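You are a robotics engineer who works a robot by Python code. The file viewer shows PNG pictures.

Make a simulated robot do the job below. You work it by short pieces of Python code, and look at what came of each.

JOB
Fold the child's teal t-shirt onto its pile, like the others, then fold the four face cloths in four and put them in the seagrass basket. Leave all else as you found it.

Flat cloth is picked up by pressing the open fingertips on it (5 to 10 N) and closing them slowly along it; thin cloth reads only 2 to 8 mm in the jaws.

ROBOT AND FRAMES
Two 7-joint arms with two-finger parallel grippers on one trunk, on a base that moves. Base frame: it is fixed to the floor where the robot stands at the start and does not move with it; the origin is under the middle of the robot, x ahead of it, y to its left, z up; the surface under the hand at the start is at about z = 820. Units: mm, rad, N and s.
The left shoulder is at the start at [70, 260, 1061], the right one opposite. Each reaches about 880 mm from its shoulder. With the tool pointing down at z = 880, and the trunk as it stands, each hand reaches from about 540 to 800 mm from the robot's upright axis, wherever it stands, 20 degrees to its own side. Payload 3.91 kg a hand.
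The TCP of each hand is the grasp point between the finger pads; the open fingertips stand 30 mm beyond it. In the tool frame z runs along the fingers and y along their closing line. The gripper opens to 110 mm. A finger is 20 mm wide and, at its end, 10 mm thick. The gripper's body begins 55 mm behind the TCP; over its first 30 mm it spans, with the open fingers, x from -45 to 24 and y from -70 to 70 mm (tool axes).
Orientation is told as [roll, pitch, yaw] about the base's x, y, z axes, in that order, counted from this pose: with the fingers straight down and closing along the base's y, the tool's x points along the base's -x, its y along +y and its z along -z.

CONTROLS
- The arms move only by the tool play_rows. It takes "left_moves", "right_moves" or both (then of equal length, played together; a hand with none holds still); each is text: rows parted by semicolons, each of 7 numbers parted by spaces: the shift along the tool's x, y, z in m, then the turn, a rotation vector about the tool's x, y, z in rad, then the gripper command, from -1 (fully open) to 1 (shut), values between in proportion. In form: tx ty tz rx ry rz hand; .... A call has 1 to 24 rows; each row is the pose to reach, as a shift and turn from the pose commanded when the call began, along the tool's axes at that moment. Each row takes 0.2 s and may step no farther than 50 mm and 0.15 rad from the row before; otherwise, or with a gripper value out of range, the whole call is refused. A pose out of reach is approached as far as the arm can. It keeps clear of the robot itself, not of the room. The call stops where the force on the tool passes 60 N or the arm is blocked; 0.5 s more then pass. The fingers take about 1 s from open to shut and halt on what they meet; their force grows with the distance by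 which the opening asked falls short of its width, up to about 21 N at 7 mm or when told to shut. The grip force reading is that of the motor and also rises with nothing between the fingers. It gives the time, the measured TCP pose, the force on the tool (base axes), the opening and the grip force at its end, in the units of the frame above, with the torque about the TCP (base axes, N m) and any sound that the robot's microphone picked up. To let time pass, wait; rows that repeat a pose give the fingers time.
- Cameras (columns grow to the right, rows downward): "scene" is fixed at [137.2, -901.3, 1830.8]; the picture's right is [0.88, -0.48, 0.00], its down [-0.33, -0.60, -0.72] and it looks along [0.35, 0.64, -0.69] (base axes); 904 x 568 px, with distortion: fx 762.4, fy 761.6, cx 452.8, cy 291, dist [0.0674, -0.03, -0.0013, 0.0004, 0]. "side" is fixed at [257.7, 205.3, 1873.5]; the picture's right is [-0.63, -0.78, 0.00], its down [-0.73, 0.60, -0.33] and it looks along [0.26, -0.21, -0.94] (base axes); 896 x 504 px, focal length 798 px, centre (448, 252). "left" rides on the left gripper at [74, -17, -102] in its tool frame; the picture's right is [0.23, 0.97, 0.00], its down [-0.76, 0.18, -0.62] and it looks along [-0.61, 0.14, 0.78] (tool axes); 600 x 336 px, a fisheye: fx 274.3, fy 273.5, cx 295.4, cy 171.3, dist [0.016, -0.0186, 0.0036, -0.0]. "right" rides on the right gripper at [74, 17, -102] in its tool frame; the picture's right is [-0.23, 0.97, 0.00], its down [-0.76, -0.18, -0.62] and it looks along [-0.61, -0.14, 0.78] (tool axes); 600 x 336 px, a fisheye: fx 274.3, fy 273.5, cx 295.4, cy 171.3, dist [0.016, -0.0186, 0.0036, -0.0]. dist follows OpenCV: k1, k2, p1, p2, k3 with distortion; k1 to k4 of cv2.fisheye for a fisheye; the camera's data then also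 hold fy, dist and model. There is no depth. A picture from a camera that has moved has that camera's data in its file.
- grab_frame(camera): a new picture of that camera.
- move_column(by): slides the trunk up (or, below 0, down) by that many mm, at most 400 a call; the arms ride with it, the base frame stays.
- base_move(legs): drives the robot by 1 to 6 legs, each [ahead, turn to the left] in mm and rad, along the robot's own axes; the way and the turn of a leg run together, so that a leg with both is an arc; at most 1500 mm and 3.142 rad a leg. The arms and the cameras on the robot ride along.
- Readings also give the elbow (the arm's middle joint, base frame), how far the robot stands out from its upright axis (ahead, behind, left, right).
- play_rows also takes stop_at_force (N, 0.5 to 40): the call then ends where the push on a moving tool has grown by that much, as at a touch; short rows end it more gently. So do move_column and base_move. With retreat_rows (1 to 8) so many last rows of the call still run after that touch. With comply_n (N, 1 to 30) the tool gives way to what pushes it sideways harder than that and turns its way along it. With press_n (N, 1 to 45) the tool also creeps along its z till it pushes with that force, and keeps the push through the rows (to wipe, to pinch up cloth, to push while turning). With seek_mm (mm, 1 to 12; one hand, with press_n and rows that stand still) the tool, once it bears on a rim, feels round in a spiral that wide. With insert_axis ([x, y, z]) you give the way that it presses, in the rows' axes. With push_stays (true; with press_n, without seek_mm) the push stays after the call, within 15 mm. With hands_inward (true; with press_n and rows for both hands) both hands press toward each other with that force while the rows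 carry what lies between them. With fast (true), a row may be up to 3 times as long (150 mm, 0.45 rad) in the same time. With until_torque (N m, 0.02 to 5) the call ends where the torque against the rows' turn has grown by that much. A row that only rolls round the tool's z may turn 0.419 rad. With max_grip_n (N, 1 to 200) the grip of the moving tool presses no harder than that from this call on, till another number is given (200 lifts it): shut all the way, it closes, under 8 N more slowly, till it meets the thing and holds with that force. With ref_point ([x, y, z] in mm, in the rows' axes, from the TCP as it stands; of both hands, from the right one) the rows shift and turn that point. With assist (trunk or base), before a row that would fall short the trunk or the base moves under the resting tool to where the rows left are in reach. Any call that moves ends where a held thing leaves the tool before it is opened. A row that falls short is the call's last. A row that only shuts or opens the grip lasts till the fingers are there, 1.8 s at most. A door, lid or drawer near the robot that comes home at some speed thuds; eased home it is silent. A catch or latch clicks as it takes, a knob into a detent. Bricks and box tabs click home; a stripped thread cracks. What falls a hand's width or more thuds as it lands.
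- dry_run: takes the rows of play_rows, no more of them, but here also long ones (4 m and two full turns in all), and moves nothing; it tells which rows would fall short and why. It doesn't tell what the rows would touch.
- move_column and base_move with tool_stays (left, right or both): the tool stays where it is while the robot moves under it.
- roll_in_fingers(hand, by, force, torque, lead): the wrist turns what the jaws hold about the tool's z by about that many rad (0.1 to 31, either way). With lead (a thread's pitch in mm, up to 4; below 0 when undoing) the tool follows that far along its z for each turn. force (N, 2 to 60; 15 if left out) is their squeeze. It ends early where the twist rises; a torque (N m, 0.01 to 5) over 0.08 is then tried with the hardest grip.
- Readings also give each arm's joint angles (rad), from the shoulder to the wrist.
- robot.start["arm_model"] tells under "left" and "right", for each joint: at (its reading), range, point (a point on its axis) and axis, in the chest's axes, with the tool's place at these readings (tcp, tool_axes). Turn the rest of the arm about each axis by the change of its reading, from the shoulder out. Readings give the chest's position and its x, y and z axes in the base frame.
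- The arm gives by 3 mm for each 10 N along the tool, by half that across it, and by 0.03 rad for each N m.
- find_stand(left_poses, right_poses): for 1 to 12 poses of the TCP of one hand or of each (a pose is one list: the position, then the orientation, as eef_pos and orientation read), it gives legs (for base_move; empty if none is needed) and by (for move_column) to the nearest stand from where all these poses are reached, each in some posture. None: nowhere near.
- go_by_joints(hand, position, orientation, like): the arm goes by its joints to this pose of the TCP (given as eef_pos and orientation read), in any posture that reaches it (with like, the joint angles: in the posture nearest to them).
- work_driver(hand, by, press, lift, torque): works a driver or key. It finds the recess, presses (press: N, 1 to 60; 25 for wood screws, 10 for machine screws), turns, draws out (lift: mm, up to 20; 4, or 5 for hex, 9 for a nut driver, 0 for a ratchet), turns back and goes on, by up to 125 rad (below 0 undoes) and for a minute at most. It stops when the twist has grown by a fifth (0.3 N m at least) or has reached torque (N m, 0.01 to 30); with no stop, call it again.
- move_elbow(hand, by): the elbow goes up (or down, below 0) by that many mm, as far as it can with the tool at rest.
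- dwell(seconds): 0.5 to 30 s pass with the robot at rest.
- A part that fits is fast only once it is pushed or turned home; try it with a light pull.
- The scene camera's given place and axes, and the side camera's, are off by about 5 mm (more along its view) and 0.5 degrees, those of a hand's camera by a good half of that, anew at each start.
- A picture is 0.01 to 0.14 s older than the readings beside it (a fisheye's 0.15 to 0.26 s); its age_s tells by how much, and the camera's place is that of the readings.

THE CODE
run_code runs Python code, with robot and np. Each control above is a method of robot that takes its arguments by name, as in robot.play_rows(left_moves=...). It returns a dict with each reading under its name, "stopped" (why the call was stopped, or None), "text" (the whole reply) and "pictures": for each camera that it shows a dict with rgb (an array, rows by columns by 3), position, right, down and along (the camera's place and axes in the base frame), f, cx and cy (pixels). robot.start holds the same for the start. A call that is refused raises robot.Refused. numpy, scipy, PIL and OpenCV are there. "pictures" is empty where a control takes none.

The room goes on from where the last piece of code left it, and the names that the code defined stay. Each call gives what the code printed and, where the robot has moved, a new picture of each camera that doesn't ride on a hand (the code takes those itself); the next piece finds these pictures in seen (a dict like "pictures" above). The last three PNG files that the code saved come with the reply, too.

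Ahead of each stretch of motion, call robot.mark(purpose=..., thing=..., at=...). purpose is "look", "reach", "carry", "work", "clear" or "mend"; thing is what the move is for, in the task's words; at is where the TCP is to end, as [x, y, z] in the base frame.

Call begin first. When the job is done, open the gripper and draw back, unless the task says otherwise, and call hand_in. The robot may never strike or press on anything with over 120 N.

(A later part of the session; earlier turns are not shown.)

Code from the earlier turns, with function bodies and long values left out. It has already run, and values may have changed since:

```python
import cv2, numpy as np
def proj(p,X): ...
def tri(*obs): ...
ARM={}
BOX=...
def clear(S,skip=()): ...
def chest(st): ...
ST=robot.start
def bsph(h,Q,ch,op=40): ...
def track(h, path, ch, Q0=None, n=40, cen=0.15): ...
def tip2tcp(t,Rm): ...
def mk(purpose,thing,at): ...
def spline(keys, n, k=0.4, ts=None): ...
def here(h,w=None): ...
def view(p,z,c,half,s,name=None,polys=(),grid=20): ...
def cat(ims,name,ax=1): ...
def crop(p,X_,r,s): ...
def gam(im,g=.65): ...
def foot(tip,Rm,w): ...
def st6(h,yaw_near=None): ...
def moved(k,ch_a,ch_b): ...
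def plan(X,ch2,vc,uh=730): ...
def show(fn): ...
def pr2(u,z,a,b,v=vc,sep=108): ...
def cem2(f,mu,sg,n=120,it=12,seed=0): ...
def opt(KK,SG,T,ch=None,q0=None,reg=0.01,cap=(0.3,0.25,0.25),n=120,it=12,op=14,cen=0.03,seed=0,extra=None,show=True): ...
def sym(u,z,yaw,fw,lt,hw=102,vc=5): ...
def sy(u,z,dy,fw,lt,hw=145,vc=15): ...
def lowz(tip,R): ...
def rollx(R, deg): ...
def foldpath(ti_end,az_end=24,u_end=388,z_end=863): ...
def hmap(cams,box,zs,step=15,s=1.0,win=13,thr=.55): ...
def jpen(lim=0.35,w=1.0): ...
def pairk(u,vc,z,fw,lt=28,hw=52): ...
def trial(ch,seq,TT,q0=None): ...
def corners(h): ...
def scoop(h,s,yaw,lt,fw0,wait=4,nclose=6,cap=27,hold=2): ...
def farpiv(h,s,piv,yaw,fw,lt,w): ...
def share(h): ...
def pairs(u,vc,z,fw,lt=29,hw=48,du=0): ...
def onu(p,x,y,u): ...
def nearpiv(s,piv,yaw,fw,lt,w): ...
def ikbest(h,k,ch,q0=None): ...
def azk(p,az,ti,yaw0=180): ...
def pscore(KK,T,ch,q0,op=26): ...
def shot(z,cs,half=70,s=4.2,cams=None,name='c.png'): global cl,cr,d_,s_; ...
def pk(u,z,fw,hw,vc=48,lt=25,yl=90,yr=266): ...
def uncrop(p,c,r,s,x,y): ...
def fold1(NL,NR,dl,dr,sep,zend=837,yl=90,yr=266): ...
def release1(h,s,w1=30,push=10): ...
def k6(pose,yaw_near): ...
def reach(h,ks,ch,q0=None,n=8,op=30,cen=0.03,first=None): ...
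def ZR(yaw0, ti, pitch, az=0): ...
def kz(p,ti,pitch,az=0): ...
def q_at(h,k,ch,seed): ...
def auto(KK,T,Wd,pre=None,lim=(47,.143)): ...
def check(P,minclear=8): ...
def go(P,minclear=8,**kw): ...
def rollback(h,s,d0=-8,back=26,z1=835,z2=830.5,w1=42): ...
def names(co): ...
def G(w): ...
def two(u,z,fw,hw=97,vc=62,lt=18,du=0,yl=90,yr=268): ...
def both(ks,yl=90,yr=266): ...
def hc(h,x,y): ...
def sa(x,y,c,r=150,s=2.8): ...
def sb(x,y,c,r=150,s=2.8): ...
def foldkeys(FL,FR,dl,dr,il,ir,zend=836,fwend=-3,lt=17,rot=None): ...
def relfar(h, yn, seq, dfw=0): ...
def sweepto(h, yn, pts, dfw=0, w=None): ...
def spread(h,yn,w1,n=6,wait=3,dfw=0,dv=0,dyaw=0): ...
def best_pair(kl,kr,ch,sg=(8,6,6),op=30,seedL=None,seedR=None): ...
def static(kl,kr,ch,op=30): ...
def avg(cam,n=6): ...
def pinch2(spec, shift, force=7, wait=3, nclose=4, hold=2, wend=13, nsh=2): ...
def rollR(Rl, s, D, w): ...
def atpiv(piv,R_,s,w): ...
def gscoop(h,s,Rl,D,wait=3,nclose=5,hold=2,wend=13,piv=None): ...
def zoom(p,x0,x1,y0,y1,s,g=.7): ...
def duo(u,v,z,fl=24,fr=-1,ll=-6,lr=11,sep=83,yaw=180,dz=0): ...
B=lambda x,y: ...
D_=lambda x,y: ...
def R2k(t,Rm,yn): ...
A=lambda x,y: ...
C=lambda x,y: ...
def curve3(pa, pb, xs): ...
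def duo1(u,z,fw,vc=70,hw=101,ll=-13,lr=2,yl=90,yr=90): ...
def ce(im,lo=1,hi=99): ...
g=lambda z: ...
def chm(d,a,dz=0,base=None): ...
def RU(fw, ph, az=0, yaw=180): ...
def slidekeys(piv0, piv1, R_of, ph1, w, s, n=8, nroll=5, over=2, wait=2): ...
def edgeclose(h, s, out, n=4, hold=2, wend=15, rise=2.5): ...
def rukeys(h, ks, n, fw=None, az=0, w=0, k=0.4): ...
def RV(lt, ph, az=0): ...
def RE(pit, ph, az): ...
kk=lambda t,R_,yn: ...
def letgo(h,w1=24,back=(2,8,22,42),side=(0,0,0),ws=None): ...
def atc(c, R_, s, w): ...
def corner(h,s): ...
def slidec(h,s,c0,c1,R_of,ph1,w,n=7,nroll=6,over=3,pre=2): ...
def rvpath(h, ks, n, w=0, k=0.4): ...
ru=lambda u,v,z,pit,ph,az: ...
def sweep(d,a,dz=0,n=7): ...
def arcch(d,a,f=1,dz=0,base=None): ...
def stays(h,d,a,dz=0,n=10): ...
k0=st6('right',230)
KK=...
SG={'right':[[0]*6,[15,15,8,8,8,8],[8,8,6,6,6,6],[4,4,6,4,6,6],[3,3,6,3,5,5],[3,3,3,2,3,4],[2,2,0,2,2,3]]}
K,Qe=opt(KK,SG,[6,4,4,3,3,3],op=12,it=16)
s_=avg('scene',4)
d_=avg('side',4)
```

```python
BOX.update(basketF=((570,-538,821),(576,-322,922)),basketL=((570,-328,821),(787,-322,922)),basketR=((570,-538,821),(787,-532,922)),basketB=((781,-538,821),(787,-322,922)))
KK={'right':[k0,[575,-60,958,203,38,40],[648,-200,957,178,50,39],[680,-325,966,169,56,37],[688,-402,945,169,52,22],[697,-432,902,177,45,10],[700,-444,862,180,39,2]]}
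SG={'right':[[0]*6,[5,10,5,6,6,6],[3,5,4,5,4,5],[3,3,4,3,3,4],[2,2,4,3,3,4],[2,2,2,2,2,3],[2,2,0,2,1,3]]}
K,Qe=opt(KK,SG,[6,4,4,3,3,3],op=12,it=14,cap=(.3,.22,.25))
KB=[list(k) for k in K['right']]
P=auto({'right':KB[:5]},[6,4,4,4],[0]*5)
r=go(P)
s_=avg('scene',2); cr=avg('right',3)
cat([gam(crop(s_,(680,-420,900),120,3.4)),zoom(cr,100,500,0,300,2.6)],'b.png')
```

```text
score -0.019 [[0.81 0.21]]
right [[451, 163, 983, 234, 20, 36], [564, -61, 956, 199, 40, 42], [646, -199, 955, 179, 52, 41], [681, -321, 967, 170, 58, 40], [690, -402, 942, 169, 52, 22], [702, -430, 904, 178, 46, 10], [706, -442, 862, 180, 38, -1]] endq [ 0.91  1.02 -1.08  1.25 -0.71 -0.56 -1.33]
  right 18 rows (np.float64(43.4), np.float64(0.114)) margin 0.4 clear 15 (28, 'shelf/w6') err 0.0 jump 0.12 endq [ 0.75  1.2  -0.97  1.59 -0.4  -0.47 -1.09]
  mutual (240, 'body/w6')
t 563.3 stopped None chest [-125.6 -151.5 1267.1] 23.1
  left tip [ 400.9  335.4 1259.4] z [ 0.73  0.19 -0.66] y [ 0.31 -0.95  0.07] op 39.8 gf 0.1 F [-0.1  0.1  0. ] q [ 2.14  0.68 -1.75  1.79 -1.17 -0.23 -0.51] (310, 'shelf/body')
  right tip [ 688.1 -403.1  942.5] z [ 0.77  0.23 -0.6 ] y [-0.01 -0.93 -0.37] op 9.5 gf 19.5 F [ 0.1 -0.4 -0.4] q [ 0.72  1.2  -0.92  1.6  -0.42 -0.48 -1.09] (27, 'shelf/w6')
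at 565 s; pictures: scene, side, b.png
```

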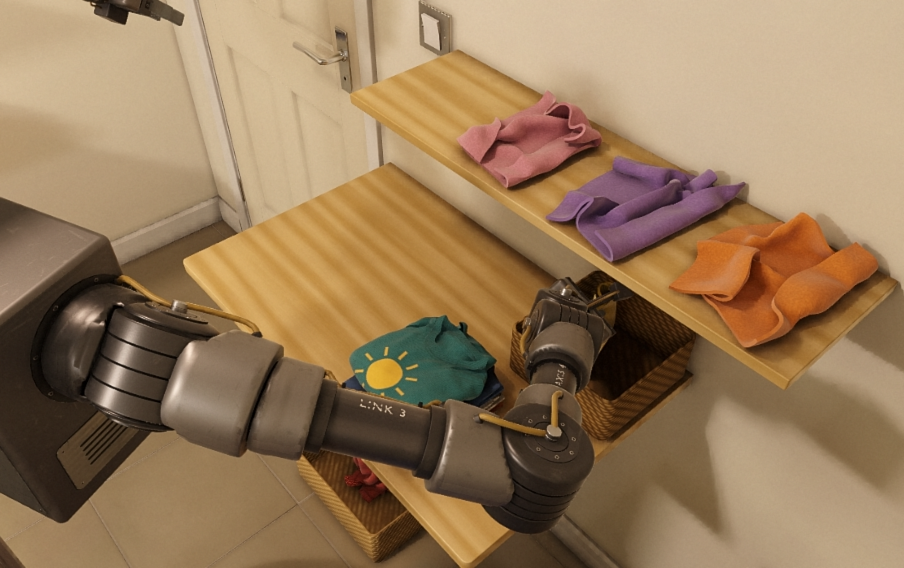

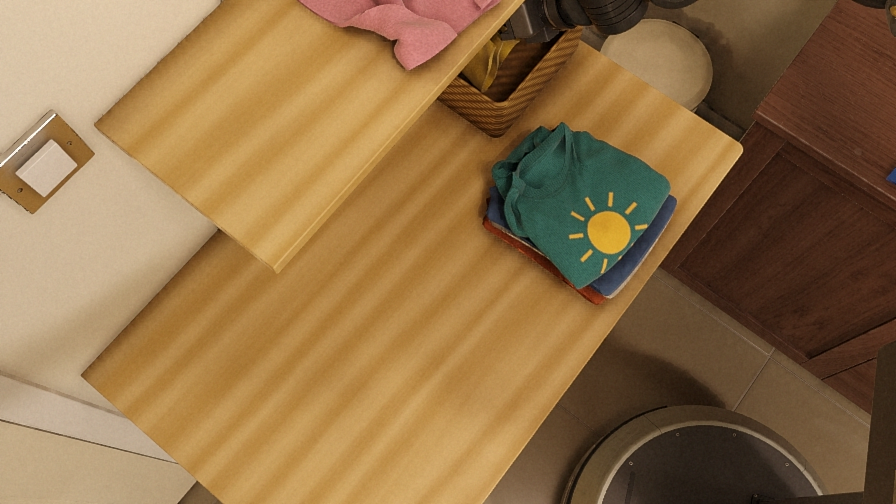

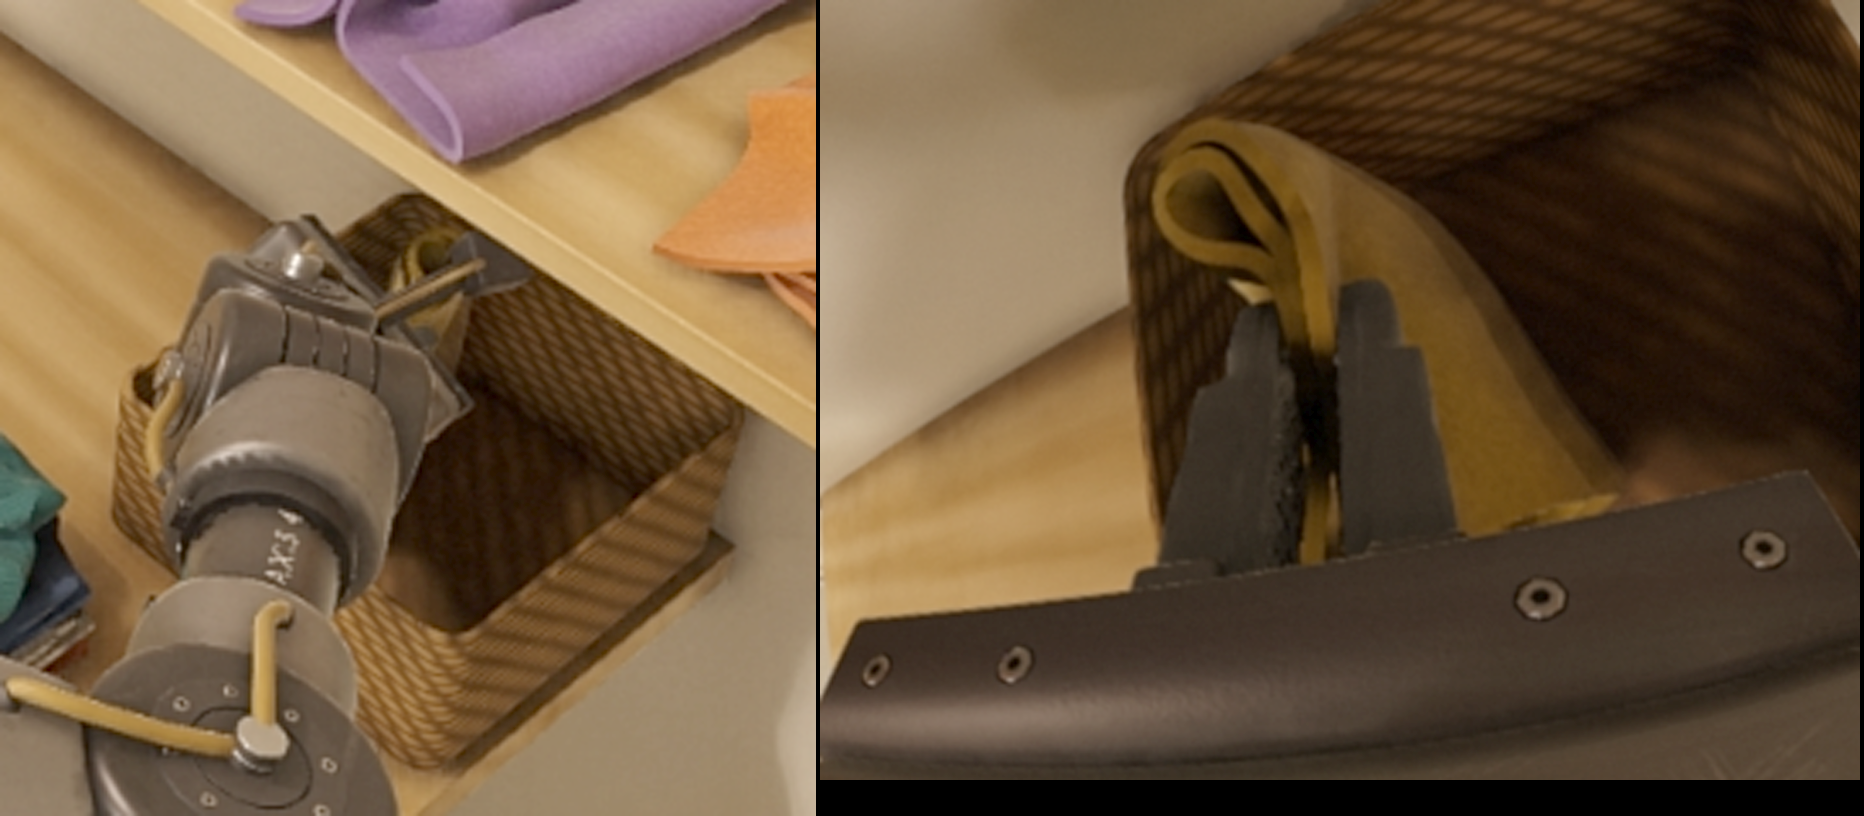

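```python
d_=avg('side',6); cr=avg('right',6)
im=zoom(d_,430,600,0,140,6,.5)
for X,c in (((620,-400,930),(255,0,0)),((620,-380,850),(0,255,0)),((620,-350,850),(0,0,255)),((620,-410,850),(255,255,255))):
    x,y=proj(d_,np.array(X,float))[0]; cv2.circle(im,(int((x-430+.5)*6),int((y+.5)*6)),5,c,-1)
cat([im,gam(view(cr,921,(680,-430),130,3.2),.6)],'a.png')
```

```text
at 566 s; pictures: a.png
```

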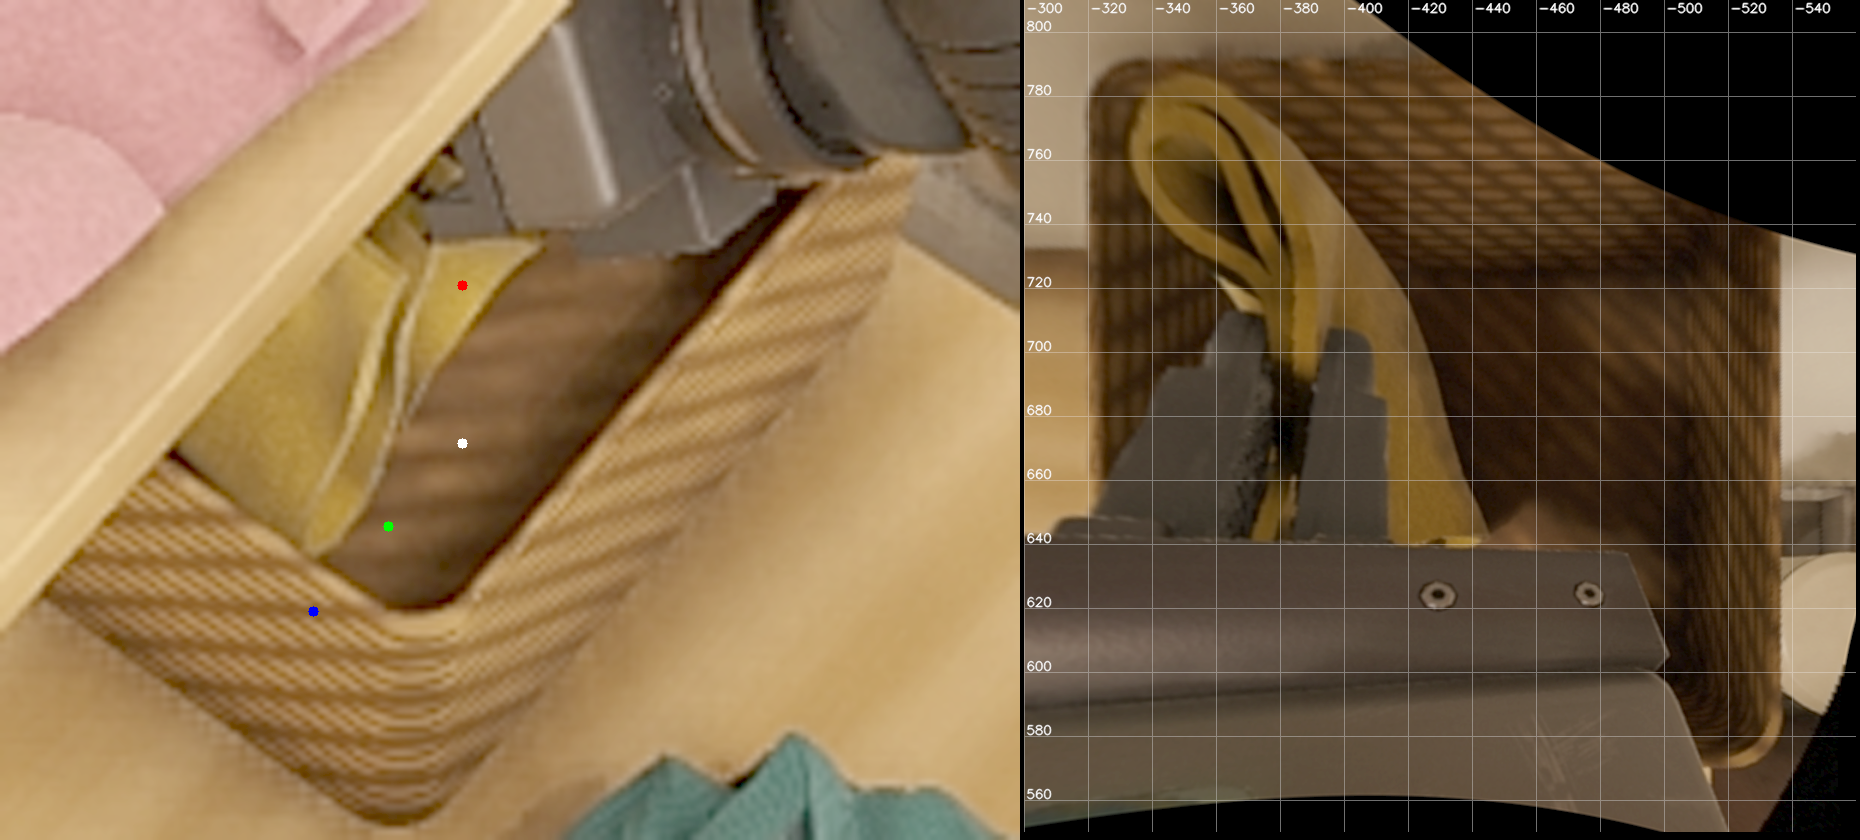

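```python
k0=st6('right',180)
KK={'right':[k0,[693,-410,918,173,48,18],[700,-434,890,178,43,9],[703,-452,860,180,38,0]]}
SG={'right':[[0]*6,[2,2,1,3,3,3],[2,2,1,2,2,3],[2,1,0,1,1,2]]}
K,Qe=opt(KK,SG,[2,3,3],op=24,it=12,cap=(.3,.18,.25))
P=auto({'right':[list(k) for k in K['right']]},[2,3,3],[0]*4)
r=go(P)
s_=avg('scene',2); cr=avg('right',3); d_=avg('side',3)
cat([zoom(d_,430,600,0,140,5,.5),zoom(cr,50,500,0,300,2.4,.6)],'b.png')
```

```text
score -0.004 [[1.45 0.18]]
right [[688, -403, 942, 169, 52, 21], [693, -410, 918, 174, 47, 18], [700, -433, 890, 179, 43, 8], [704, -451, 860, 180, 38, -4]] endq [ 0.9   1.02 -1.05  1.25 -0.74 -0.6  -1.34]
  right 8 rows (np.float64(12.7), np.float64(0.071)) margin 0.72 clear 7 (18, 'basketR/body') err 0.0 jump 0.06 endq [ 0.9   1.02 -1.05  1.25 -0.74 -0.6  -1.34]
  mutual (584, 'upper/upper')
t 568.1 stopped None chest [-125.7 -151.  1267.1] 23.1
  left tip [ 400.9  335.8 1259.3] z [ 0.73  0.19 -0.66] y [ 0.31 -0.95  0.07] op 39.8 gf 0.1 F [-0.1  0.2 -0.1] q [ 2.14  0.68 -1.76  1.79 -1.17 -0.23 -0.51] (310, 'shelf/body')
  right tip [ 704.2 -450.3  860.3] z [ 0.61 -0.06 -0.79] y [-0.03 -1.    0.06] op 9.4 gf 19.3 F [-0.1 -0.5  1.5] q [ 0.9   1.02 -1.05  1.25 -0.74 -0.61 -1.35] (19, 'basketR/body')
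at 568 s; pictures: scene, side, b.png
```

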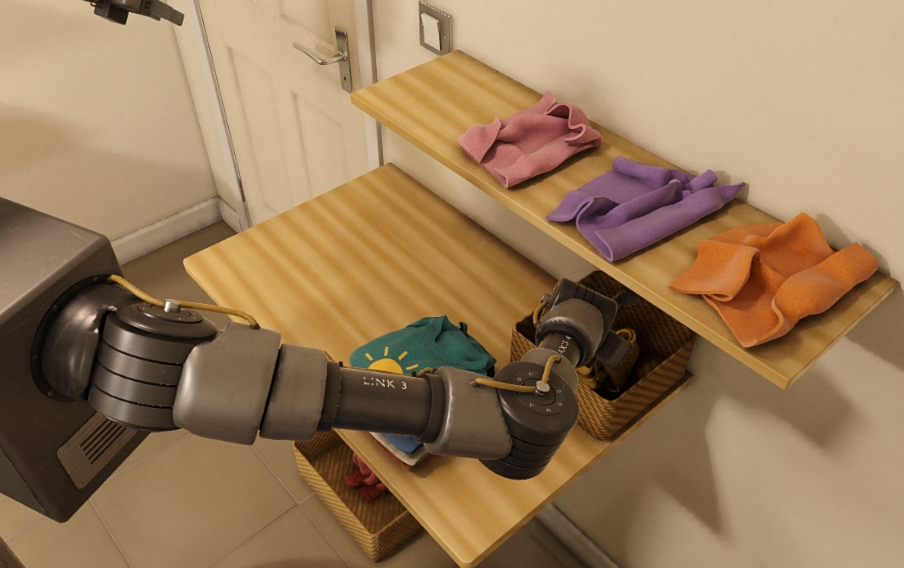

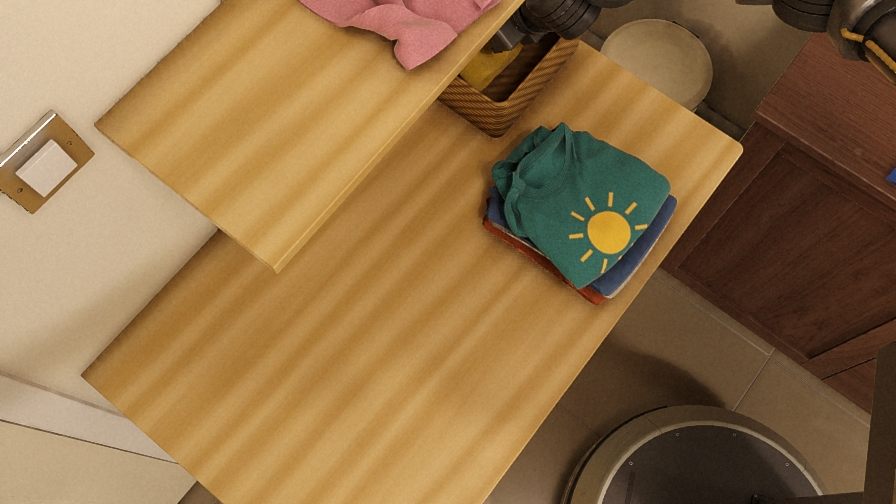

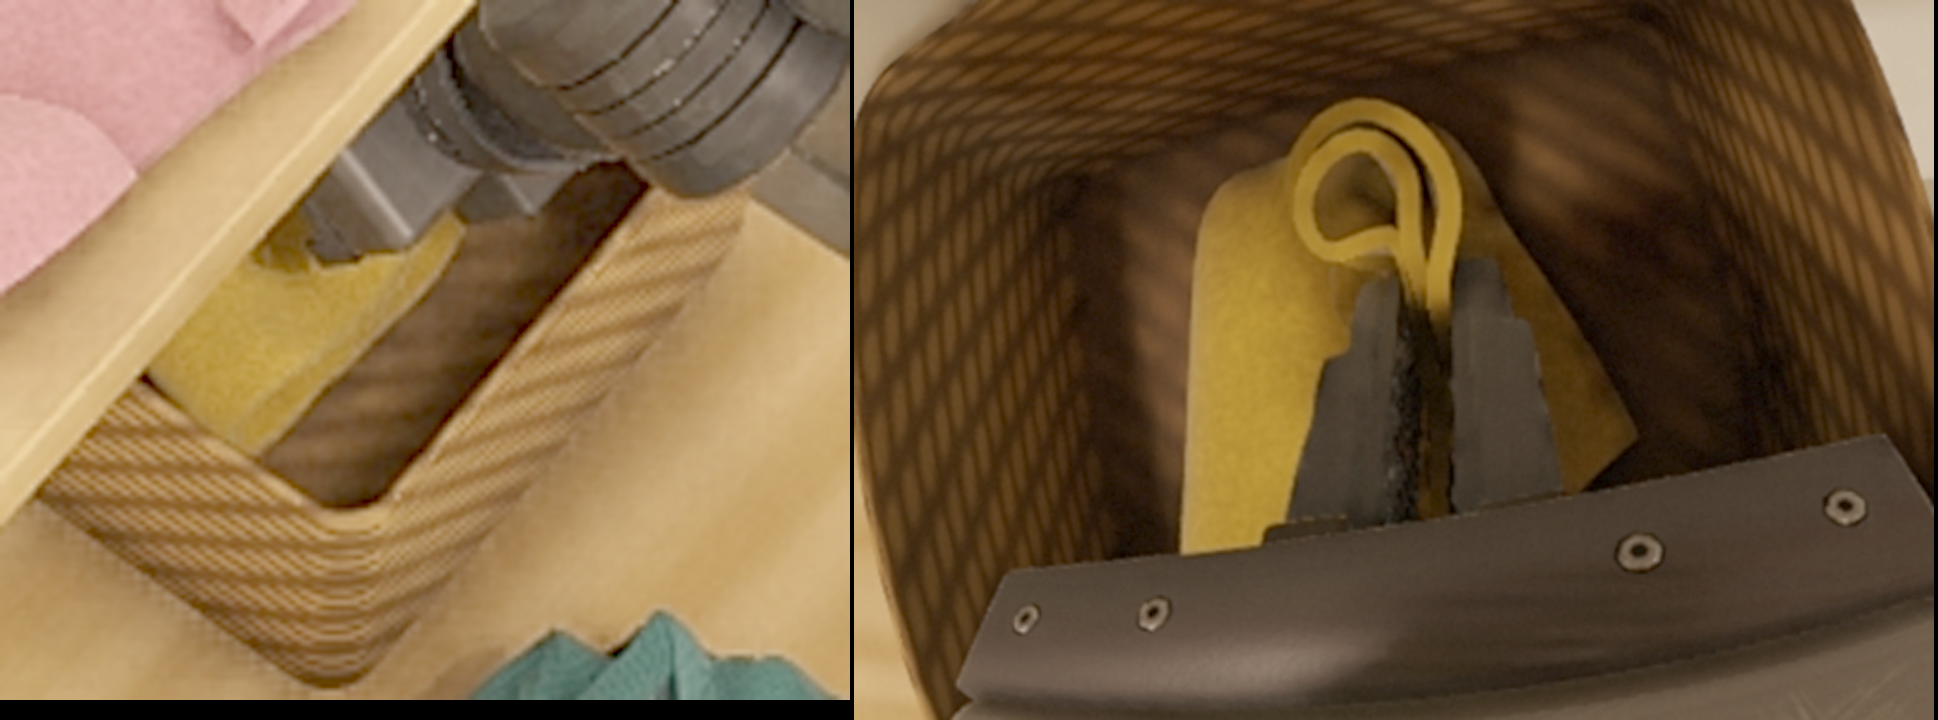

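```python
mk('clear','yellow face cloth',[630,-445,965])
t,Rm,w0=here('right')
k0=st6('right',180)
KK={'right':[k0,[703,-452,864,180,38,-4],[694,-453,884,180,41,-3],[676,-450,920,179,50,2],[650,-440,950,178,56,6]]}
P=auto(KK,[2,2,2,2],[12,36,46,46,46])
r=go(P)
s_=avg('scene',2); cr=avg('right',3); d_=avg('side',3)
cat([zoom(d_,430,600,0,140,5,.5),zoom(cr,50,500,0,300,2.4,.6)],'b.png')
```

```text
right 8 rows (np.float64(20.8), np.float64(0.094)) margin 0.71 clear 3 (15, 'basketF/body') err 0.0 jump 0.14 endq [ 0.69  1.31 -1.04  1.8  -0.28 -0.75 -1.28]
  mutual (584, 'upper/upper')
t 570.3 stopped None chest [-125.6 -151.2 1267.1] 23.1
  left tip [ 400.9  335.7 1259.3] z [ 0.73  0.19 -0.66] y [ 0.31 -0.95  0.07] op 39.8 gf 0.1 F [0.6 0.2 0. ] q [ 2.14  0.68 -1.75  1.79 -1.17 -0.23 -0.51] (311, 'shelf/body')
  right tip [ 650.2 -440.2  950.1] z [ 0.83  0.06 -0.56] y [ 0.01 -1.   -0.08] op 45.6 gf 0.1 F [ 0.1 -0.4 -0.2] q [ 0.69  1.31 -1.03  1.8  -0.3  -0.74 -1.28] (41, 'shelf/cam')
at 570 s; pictures: scene, side, b.png
```

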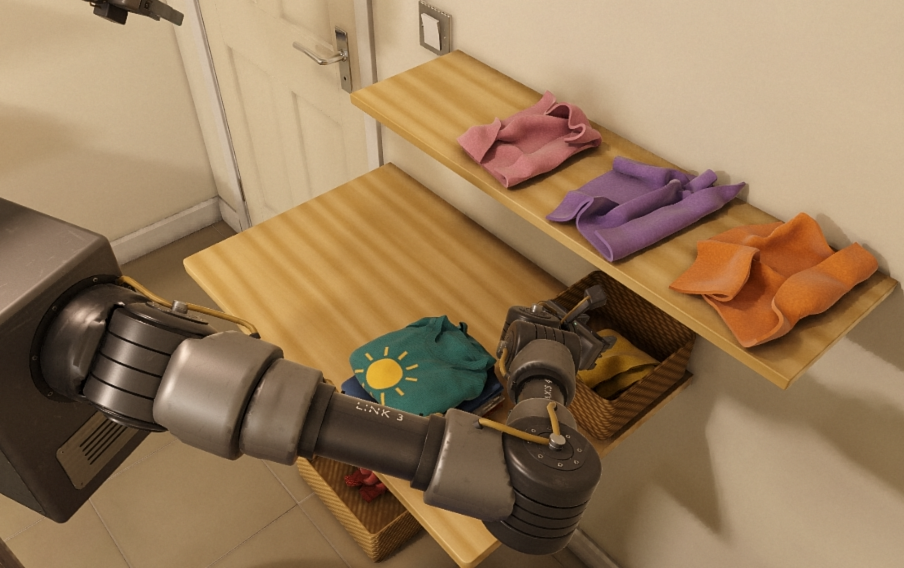

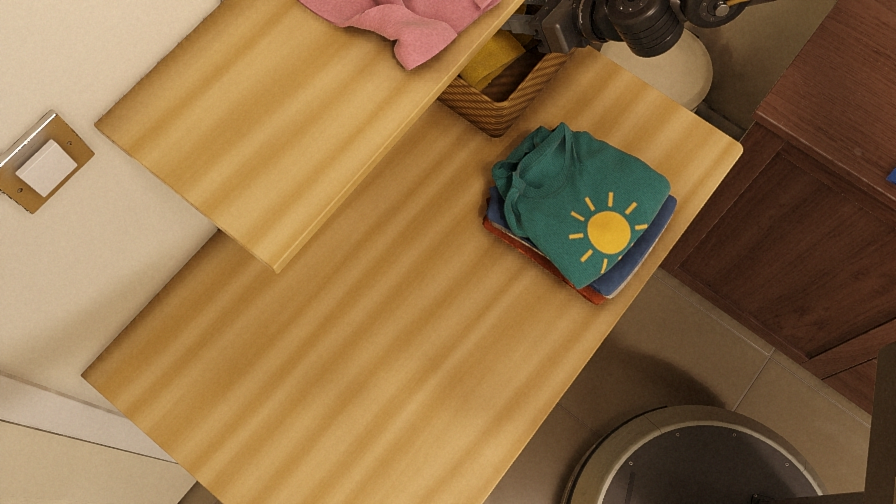

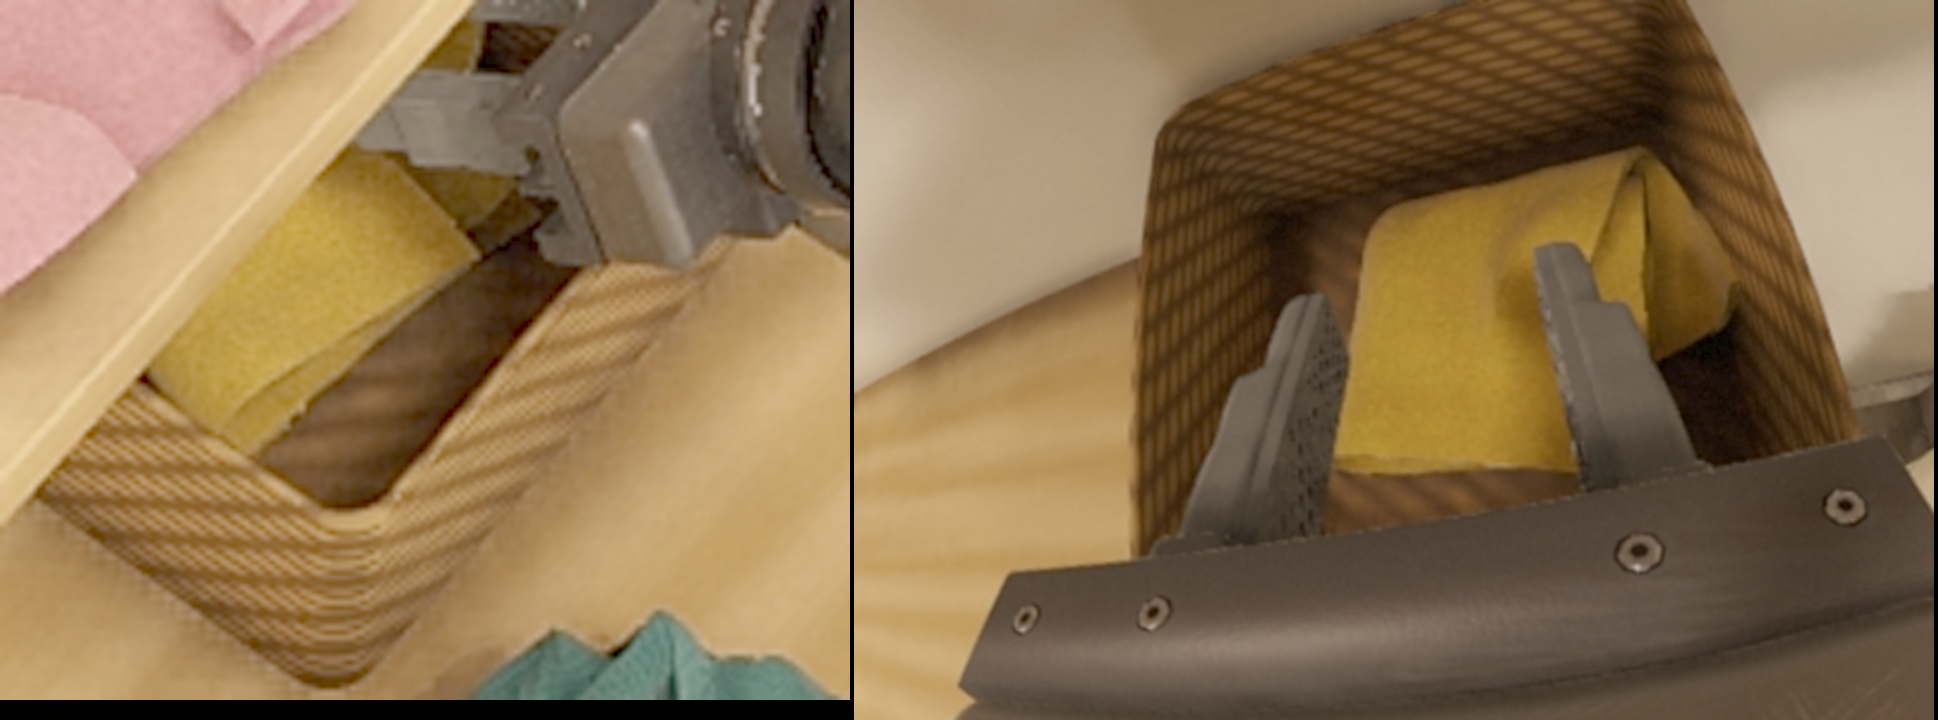

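```python
s_=avg('scene',8); cr=avg('right',8); d_=avg('side',6)
cat([gam(view(cr,840,(690,-440),110,3.6),.55),gam(view(s_,840,(690,-440),110,3.6),.5)],'a.png')
cat([zoom(s_,560,700,300,420,7,.5),zoom(cr,230,450,30,200,4.5,.55)],'b.png')
```

```text
at 570 s; pictures: a.png, b.png
```

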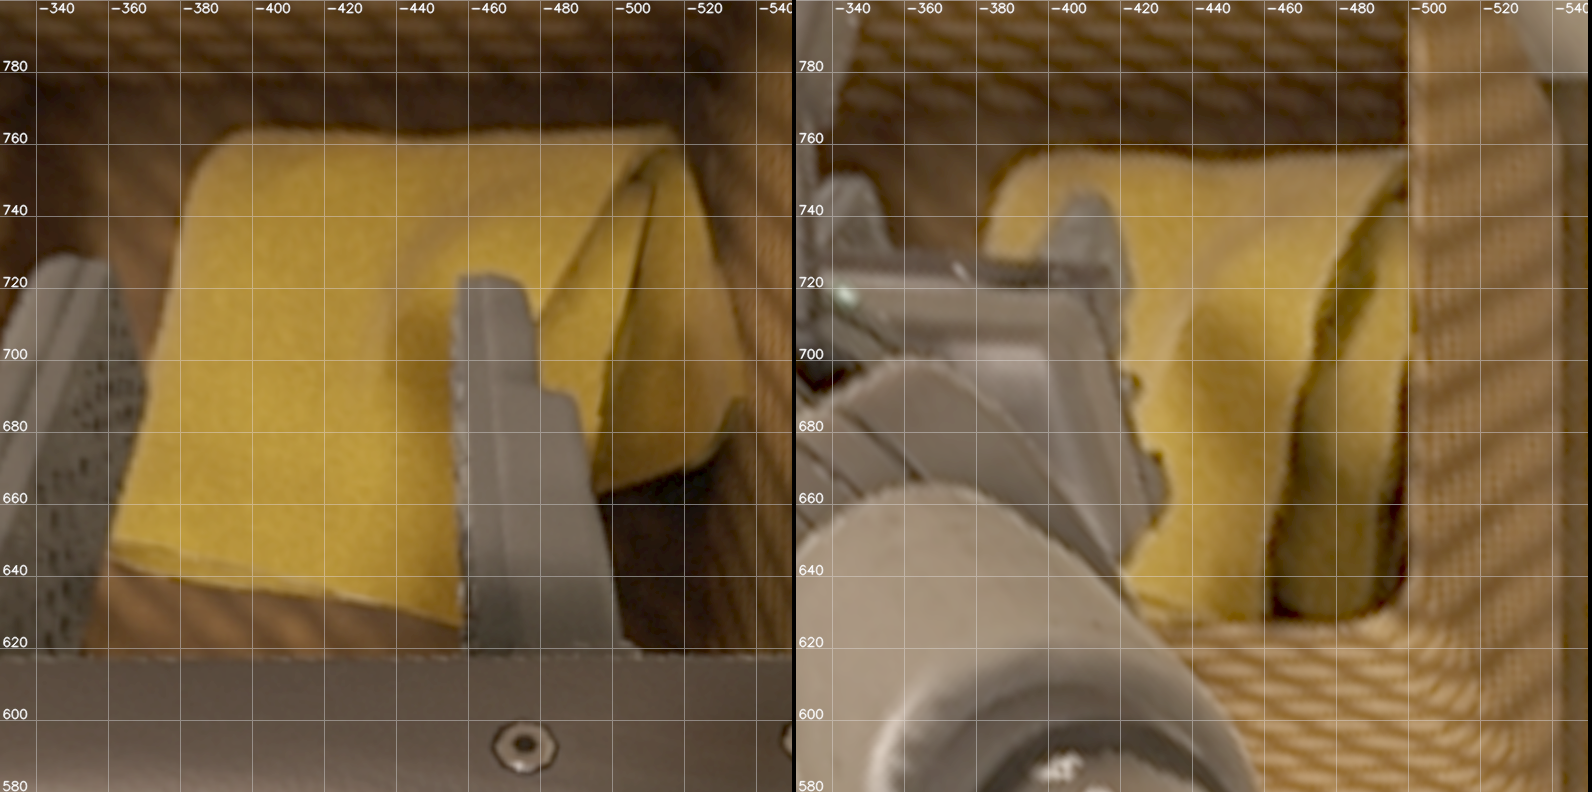

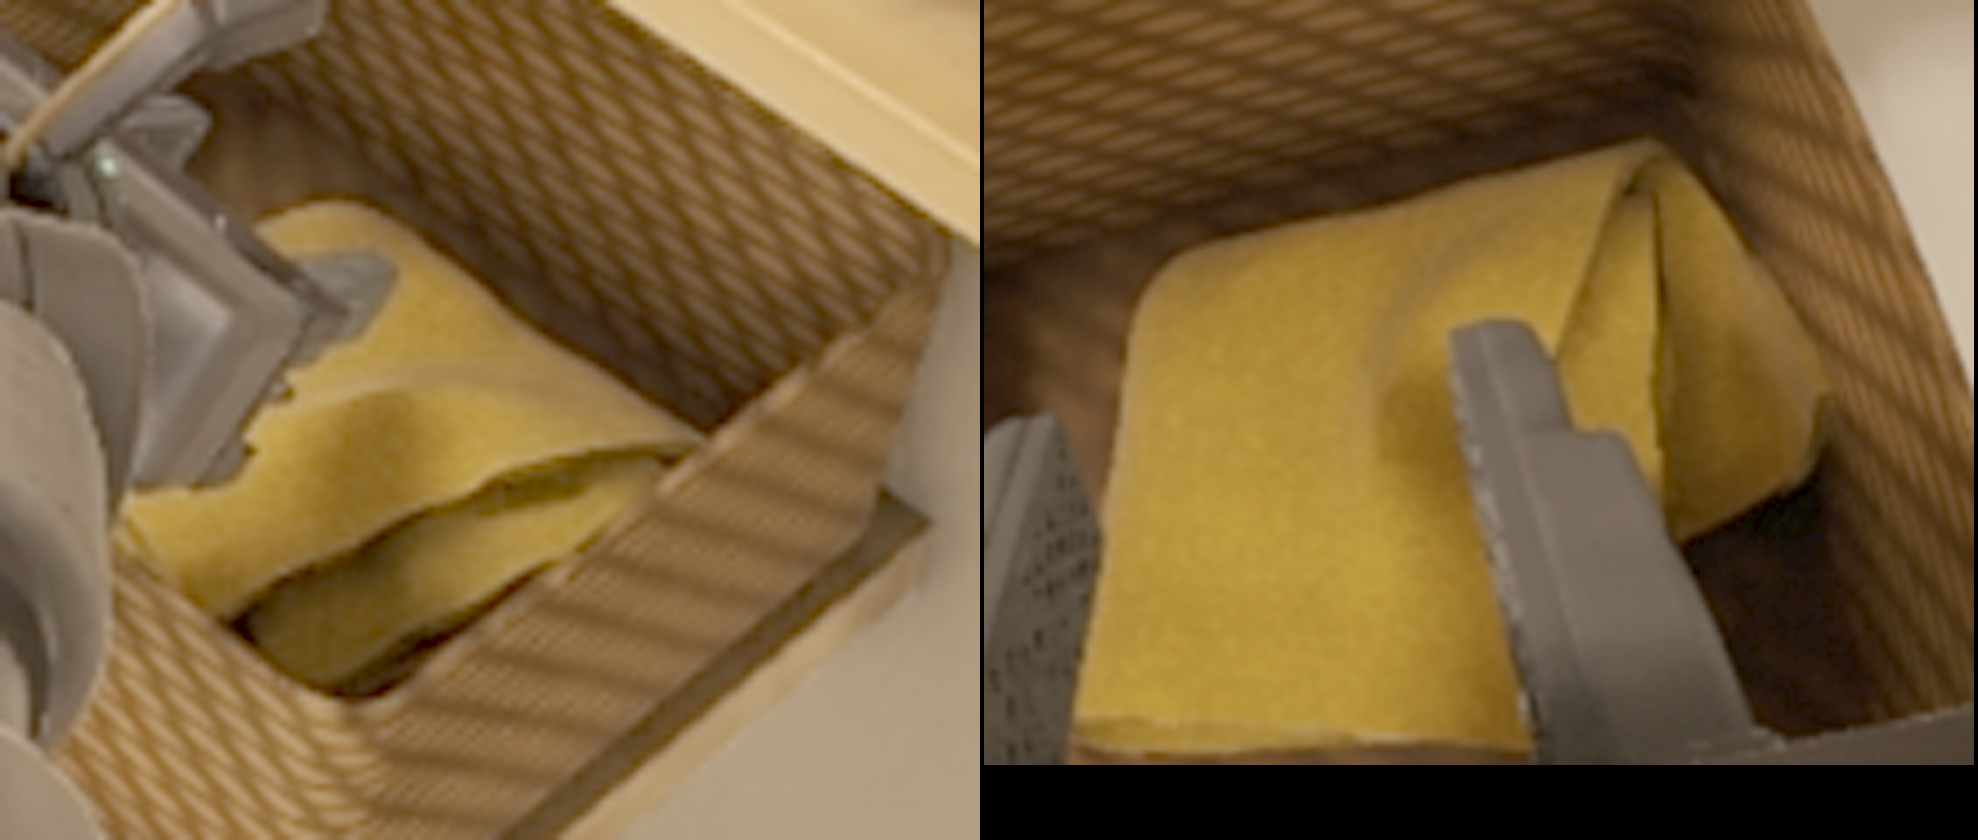

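```python
# the upper half's near-left corner, from the side and right cameras
A=(d_,430+245/5,0+450/5); B=(cr,230+(1078-984)/4.5,30+738/4.5)
print(tri(A,B))
# spine's left end and right end from scene and right cameras
print(tri((s_,560+325/7,300+205/7),(cr,230+(1165-984)/4.5,30+275/4.5)))
print(tri((s_,560+690/7,300+440/7),(cr,230+(1648-984)/4.5,30+145/4.5)))
def clr(h,t,R_,w,q0=None):
    q0=np.array(ST[h+'_joint angles']) if q0 is None else q0
    p=spline([here(h),(t,R_,w)],8); Qs,M,Cl,E=track(h,[(tip2tcp(a,b),b) for a,b,_ in p],chest(ST),Q0=q0,cen=.03)
    return round(float(M[0,-1]),2),clear(bsph(h,Qs[0,-1:],chest(ST),w)[0])
for az in (0,10,18,25):
  for ph in (-6,0):
    for pit in (34,38):
        R_=RU(pit,ph,az); t=atc([716,-434,836],R_,+1,68)
        print(az,ph,pit,t.round(),clr('right',t,R_,68))
```

```text
(array([ 640.1, -365. ,  845.6]), [3.6, 3.6])
(array([ 750.6, -392.5,  843.5]), [3.9, 3.9])
(array([ 738.5, -508.8,  865.8]), [3.7, 3.7])
0 -6 34 [ 724. -400.  838.] (0.67, (-9, 'basketL/body'))
0 -6 38 [ 724. -400.  839.] (0.77, (-8, 'basketL/body'))
0 0 34 [ 724. -400.  842.] (0.68, (1, 'basketL/body'))
0 0 38 [ 724. -400.  842.] (0.78, (1, 'basketL/body'))
10 -6 34 [ 718. -399.  838.] (0.71, (2, 'basketL/body'))
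10 -6 38 [ 718. -399.  839.] (0.82, (3, 'basketL/body'))
10 0 34 [ 718. -399.  842.] (0.71, (12, 'basketL/body'))
10 0 38 [ 718. -399.  842.] (0.81, (13, 'basketL/body'))
18 -6 34 [ 713. -399.  838.] (0.74, (11, 'basketL/body'))
18 -6 38 [ 713. -399.  839.] (0.84, (14, 'basketL/body'))
18 0 34 [ 713. -399.  842.] (0.72, (22, 'basketL/body'))
18 0 38 [ 713. -399.  842.] (0.83, (17, 'basketF/body'))
25 -6 34 [ 709. -399.  838.] (0.75, (13, 'basketF/body'))
25 -6 38 [ 709. -399.  839.] (0.86, (9, 'basketF/body'))
25 0 34 [ 709. -400.  842.] (0.72, (17, 'basketF/body'))
25 0 38 [ 709. -400.  842.] (0.83, (12, 'basketF/body'))
at 570 s; pictures: none, as the robot has not moved
```

```python
WG=76; R1=RU(36,-3,18); tg=atc([717,-435,858],R1,+1,WG); print(tg)
k0=st6('right',180)
KK={'right':[k0,[684,-412,915,192,46,8],list(R2k(tg,R1,190))]}
SG={'right':[[0]*6,[5,5,4,4,4,4],[0]*6]}
K,Qe=opt(KK,SG,[3,4],op=WG,it=8,cap=(.3,.18,.25))
P=auto({'right':[list(k) for k in K['right']]},[3,4],[46,66,WG])
mk('mend','yellow face cloth',tip2tcp(tg,R1))
r=go(P)
s_=avg('scene',4); cr=avg('right',6); d_=avg('side',4)
pol=foot(*here('right'))
cat([gam(view(cr,842,(690,-430),110,3.6,polys=pol),.55),zoom(cr,100,500,0,260,2.4,.55)],'a.png')
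```

```text
[ 712.87 -396.12  861.88]
score -0.099 [[1.44 0.1 ]]
right [[650, -440, 950, 178, 56, 6], [684, -412, 915, 192, 47, 7], [713, -396, 862, 199, 35, 10]] endq [ 0.95  0.97 -1.07  1.17 -0.75 -0.38 -1.64]
  right 7 rows (np.float64(20.1), np.float64(0.107)) margin 0.72 clear 6 (10, 'shelf/w5') err 0.0 jump 0.11 endq [ 0.95  0.97 -1.07  1.17 -0.75 -0.38 -1.64]
  mutual (581, 'upper/upper')
t 572.6 stopped None chest [-125.5 -151.3 1267.1] 23.1
  left tip [ 401.   335.6 1259.3] z [ 0.73  0.19 -0.66] y [ 0.31 -0.95  0.07] op 39.8 gf 0.1 F [-0.1  0.1 -0.1] q [ 2.14  0.68 -1.75  1.79 -1.17 -0.23 -0.51] (310, 'shelf/body')
  right tip [ 713.  -395.5  861.9] z [ 0.57  0.15 -0.81] y [ 0.31 -0.95  0.05] op 76.7 gf 0.1 F [-0.1 -0.1 -0.1] q [ 0.95  0.97 -1.06  1.16 -0.75 -0.38 -1.64] (9, 'shelf/w5')
at 573 s; pictures: scene, side, a.png
```

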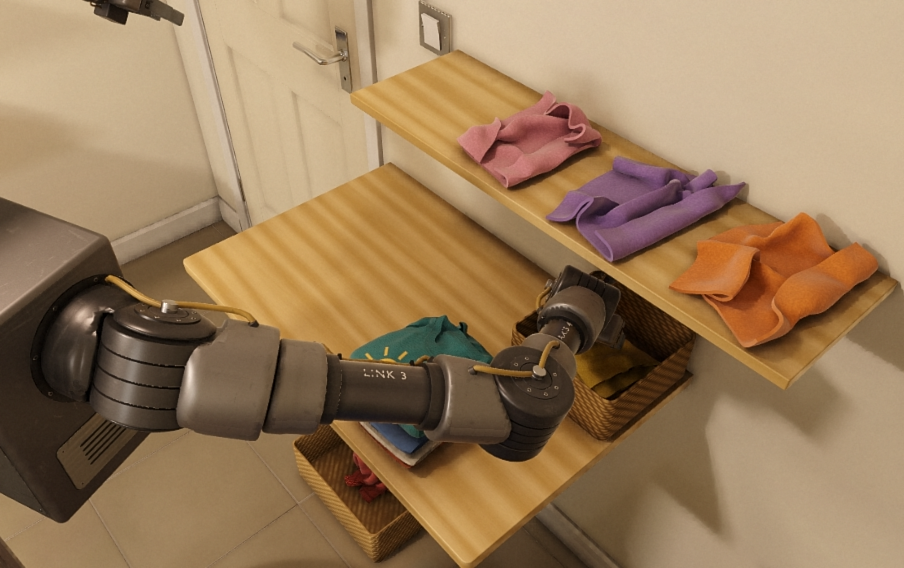

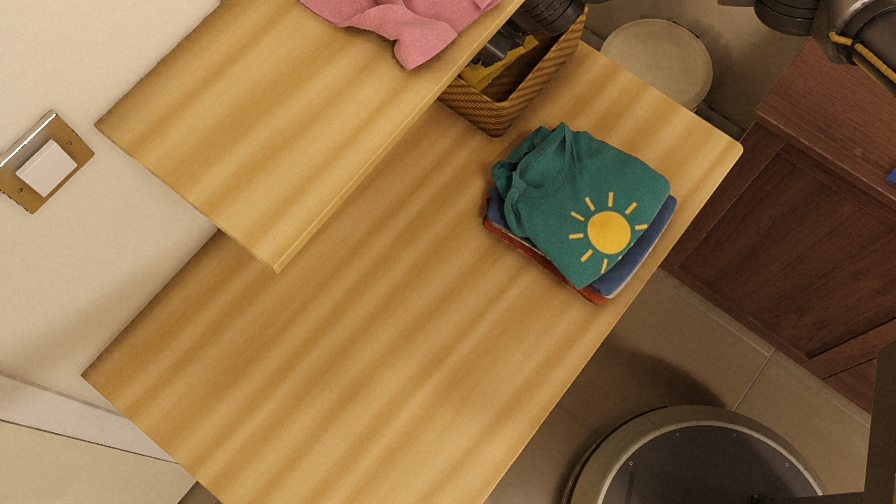

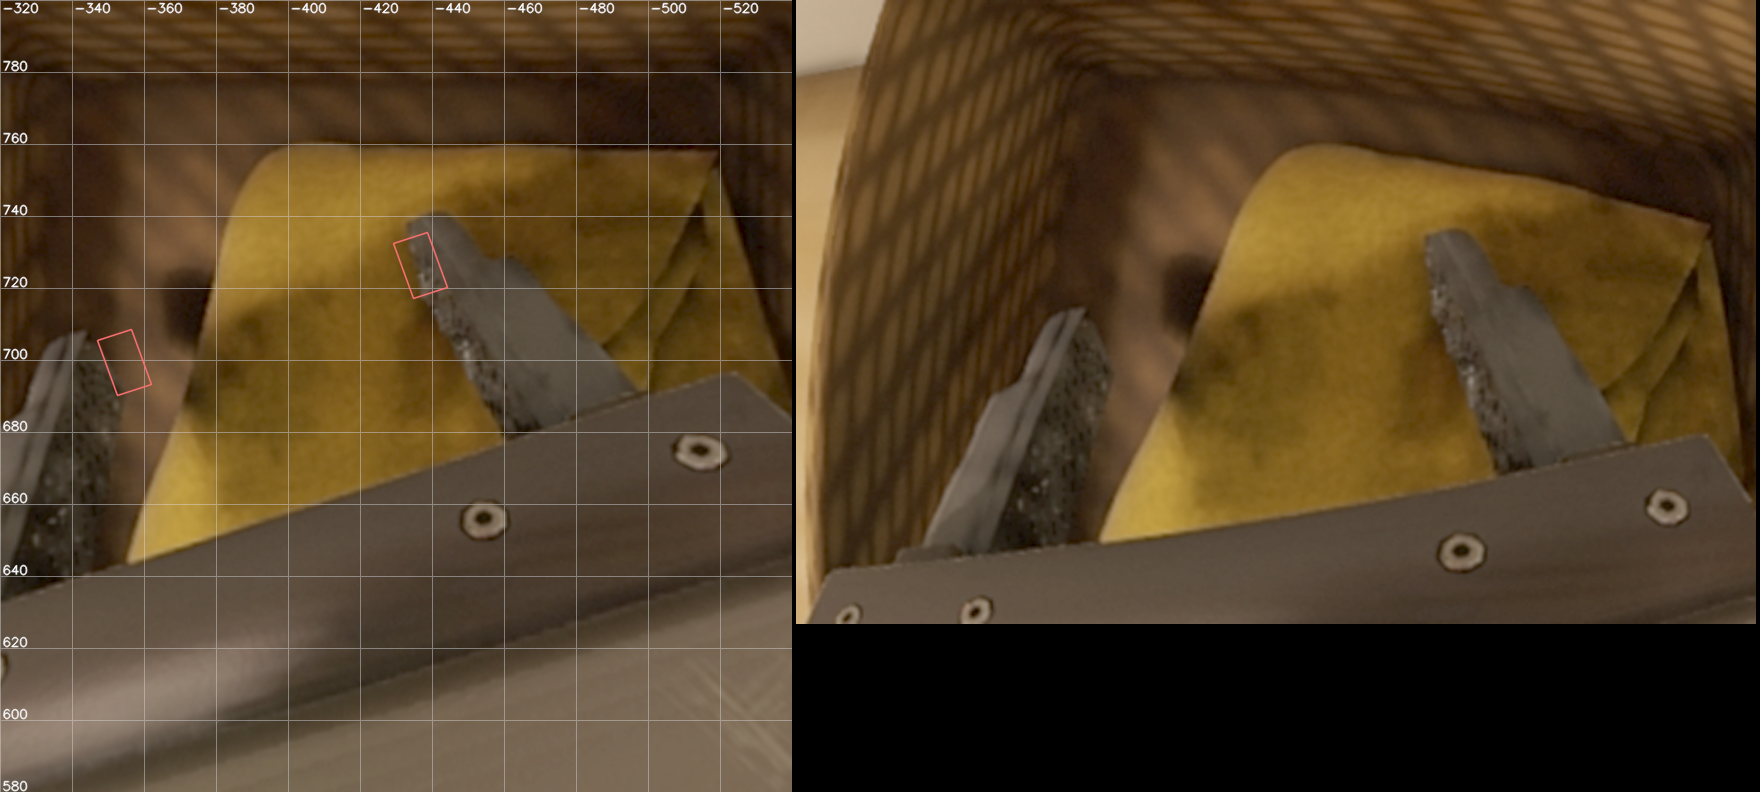

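```python
R1=RU(36,-3,18); W1=73
p=spline([here('right'),(atc([716,-436,840],R1,+1,W1),R1,W1)],3); p+=[p[-1]]*3
r=go({'right':p},minclear=5,press_n=5)
print(corner('right',+1).round(1),corner('right',-1).round(1))
cr=avg('right',4); d_=avg('side',3)
cat([gam(view(cr,838,(690,-430),110,3.6,polys=foot(*here('right'))),.55),zoom(cr,100,500,0,260,2.4,.55)],'a.png')
```

```text
right 6 rows (np.float64(7.2), np.float64(0.003)) margin 0.73 clear 0 (15, 'basketL/finger') err 0.0 jump 0.02 endq [ 0.93  0.95 -1.08  1.13 -0.7  -0.37 -1.66]
  mutual (580, 'upper/upper')
t 573.9 stopped None chest [-126.4 -151.1 1267.1] 23.1
  left tip [ 400.1  335.7 1259.5] z [ 0.73  0.19 -0.66] y [ 0.31 -0.95  0.07] op 39.8 gf 0.0 F [ 0.   0.1 -0.1] q [ 2.14  0.68 -1.76  1.79 -1.17 -0.23 -0.51] (311, 'shelf/body')
  right tip [ 714.6 -397.4  842.1] z [ 0.58  0.14 -0.8 ] y [ 0.31 -0.95  0.06] op 73.5 gf 0.1 F [-1.1  0.9  4. ] q [ 0.92  0.95 -1.08  1.12 -0.69 -0.36 -1.68] (16, 'basketL/body')
[ 718.5 -435.1  838.2] [ 695.6 -365.3  834.1]
at 574 s; pictures: scene, side, a.png
```

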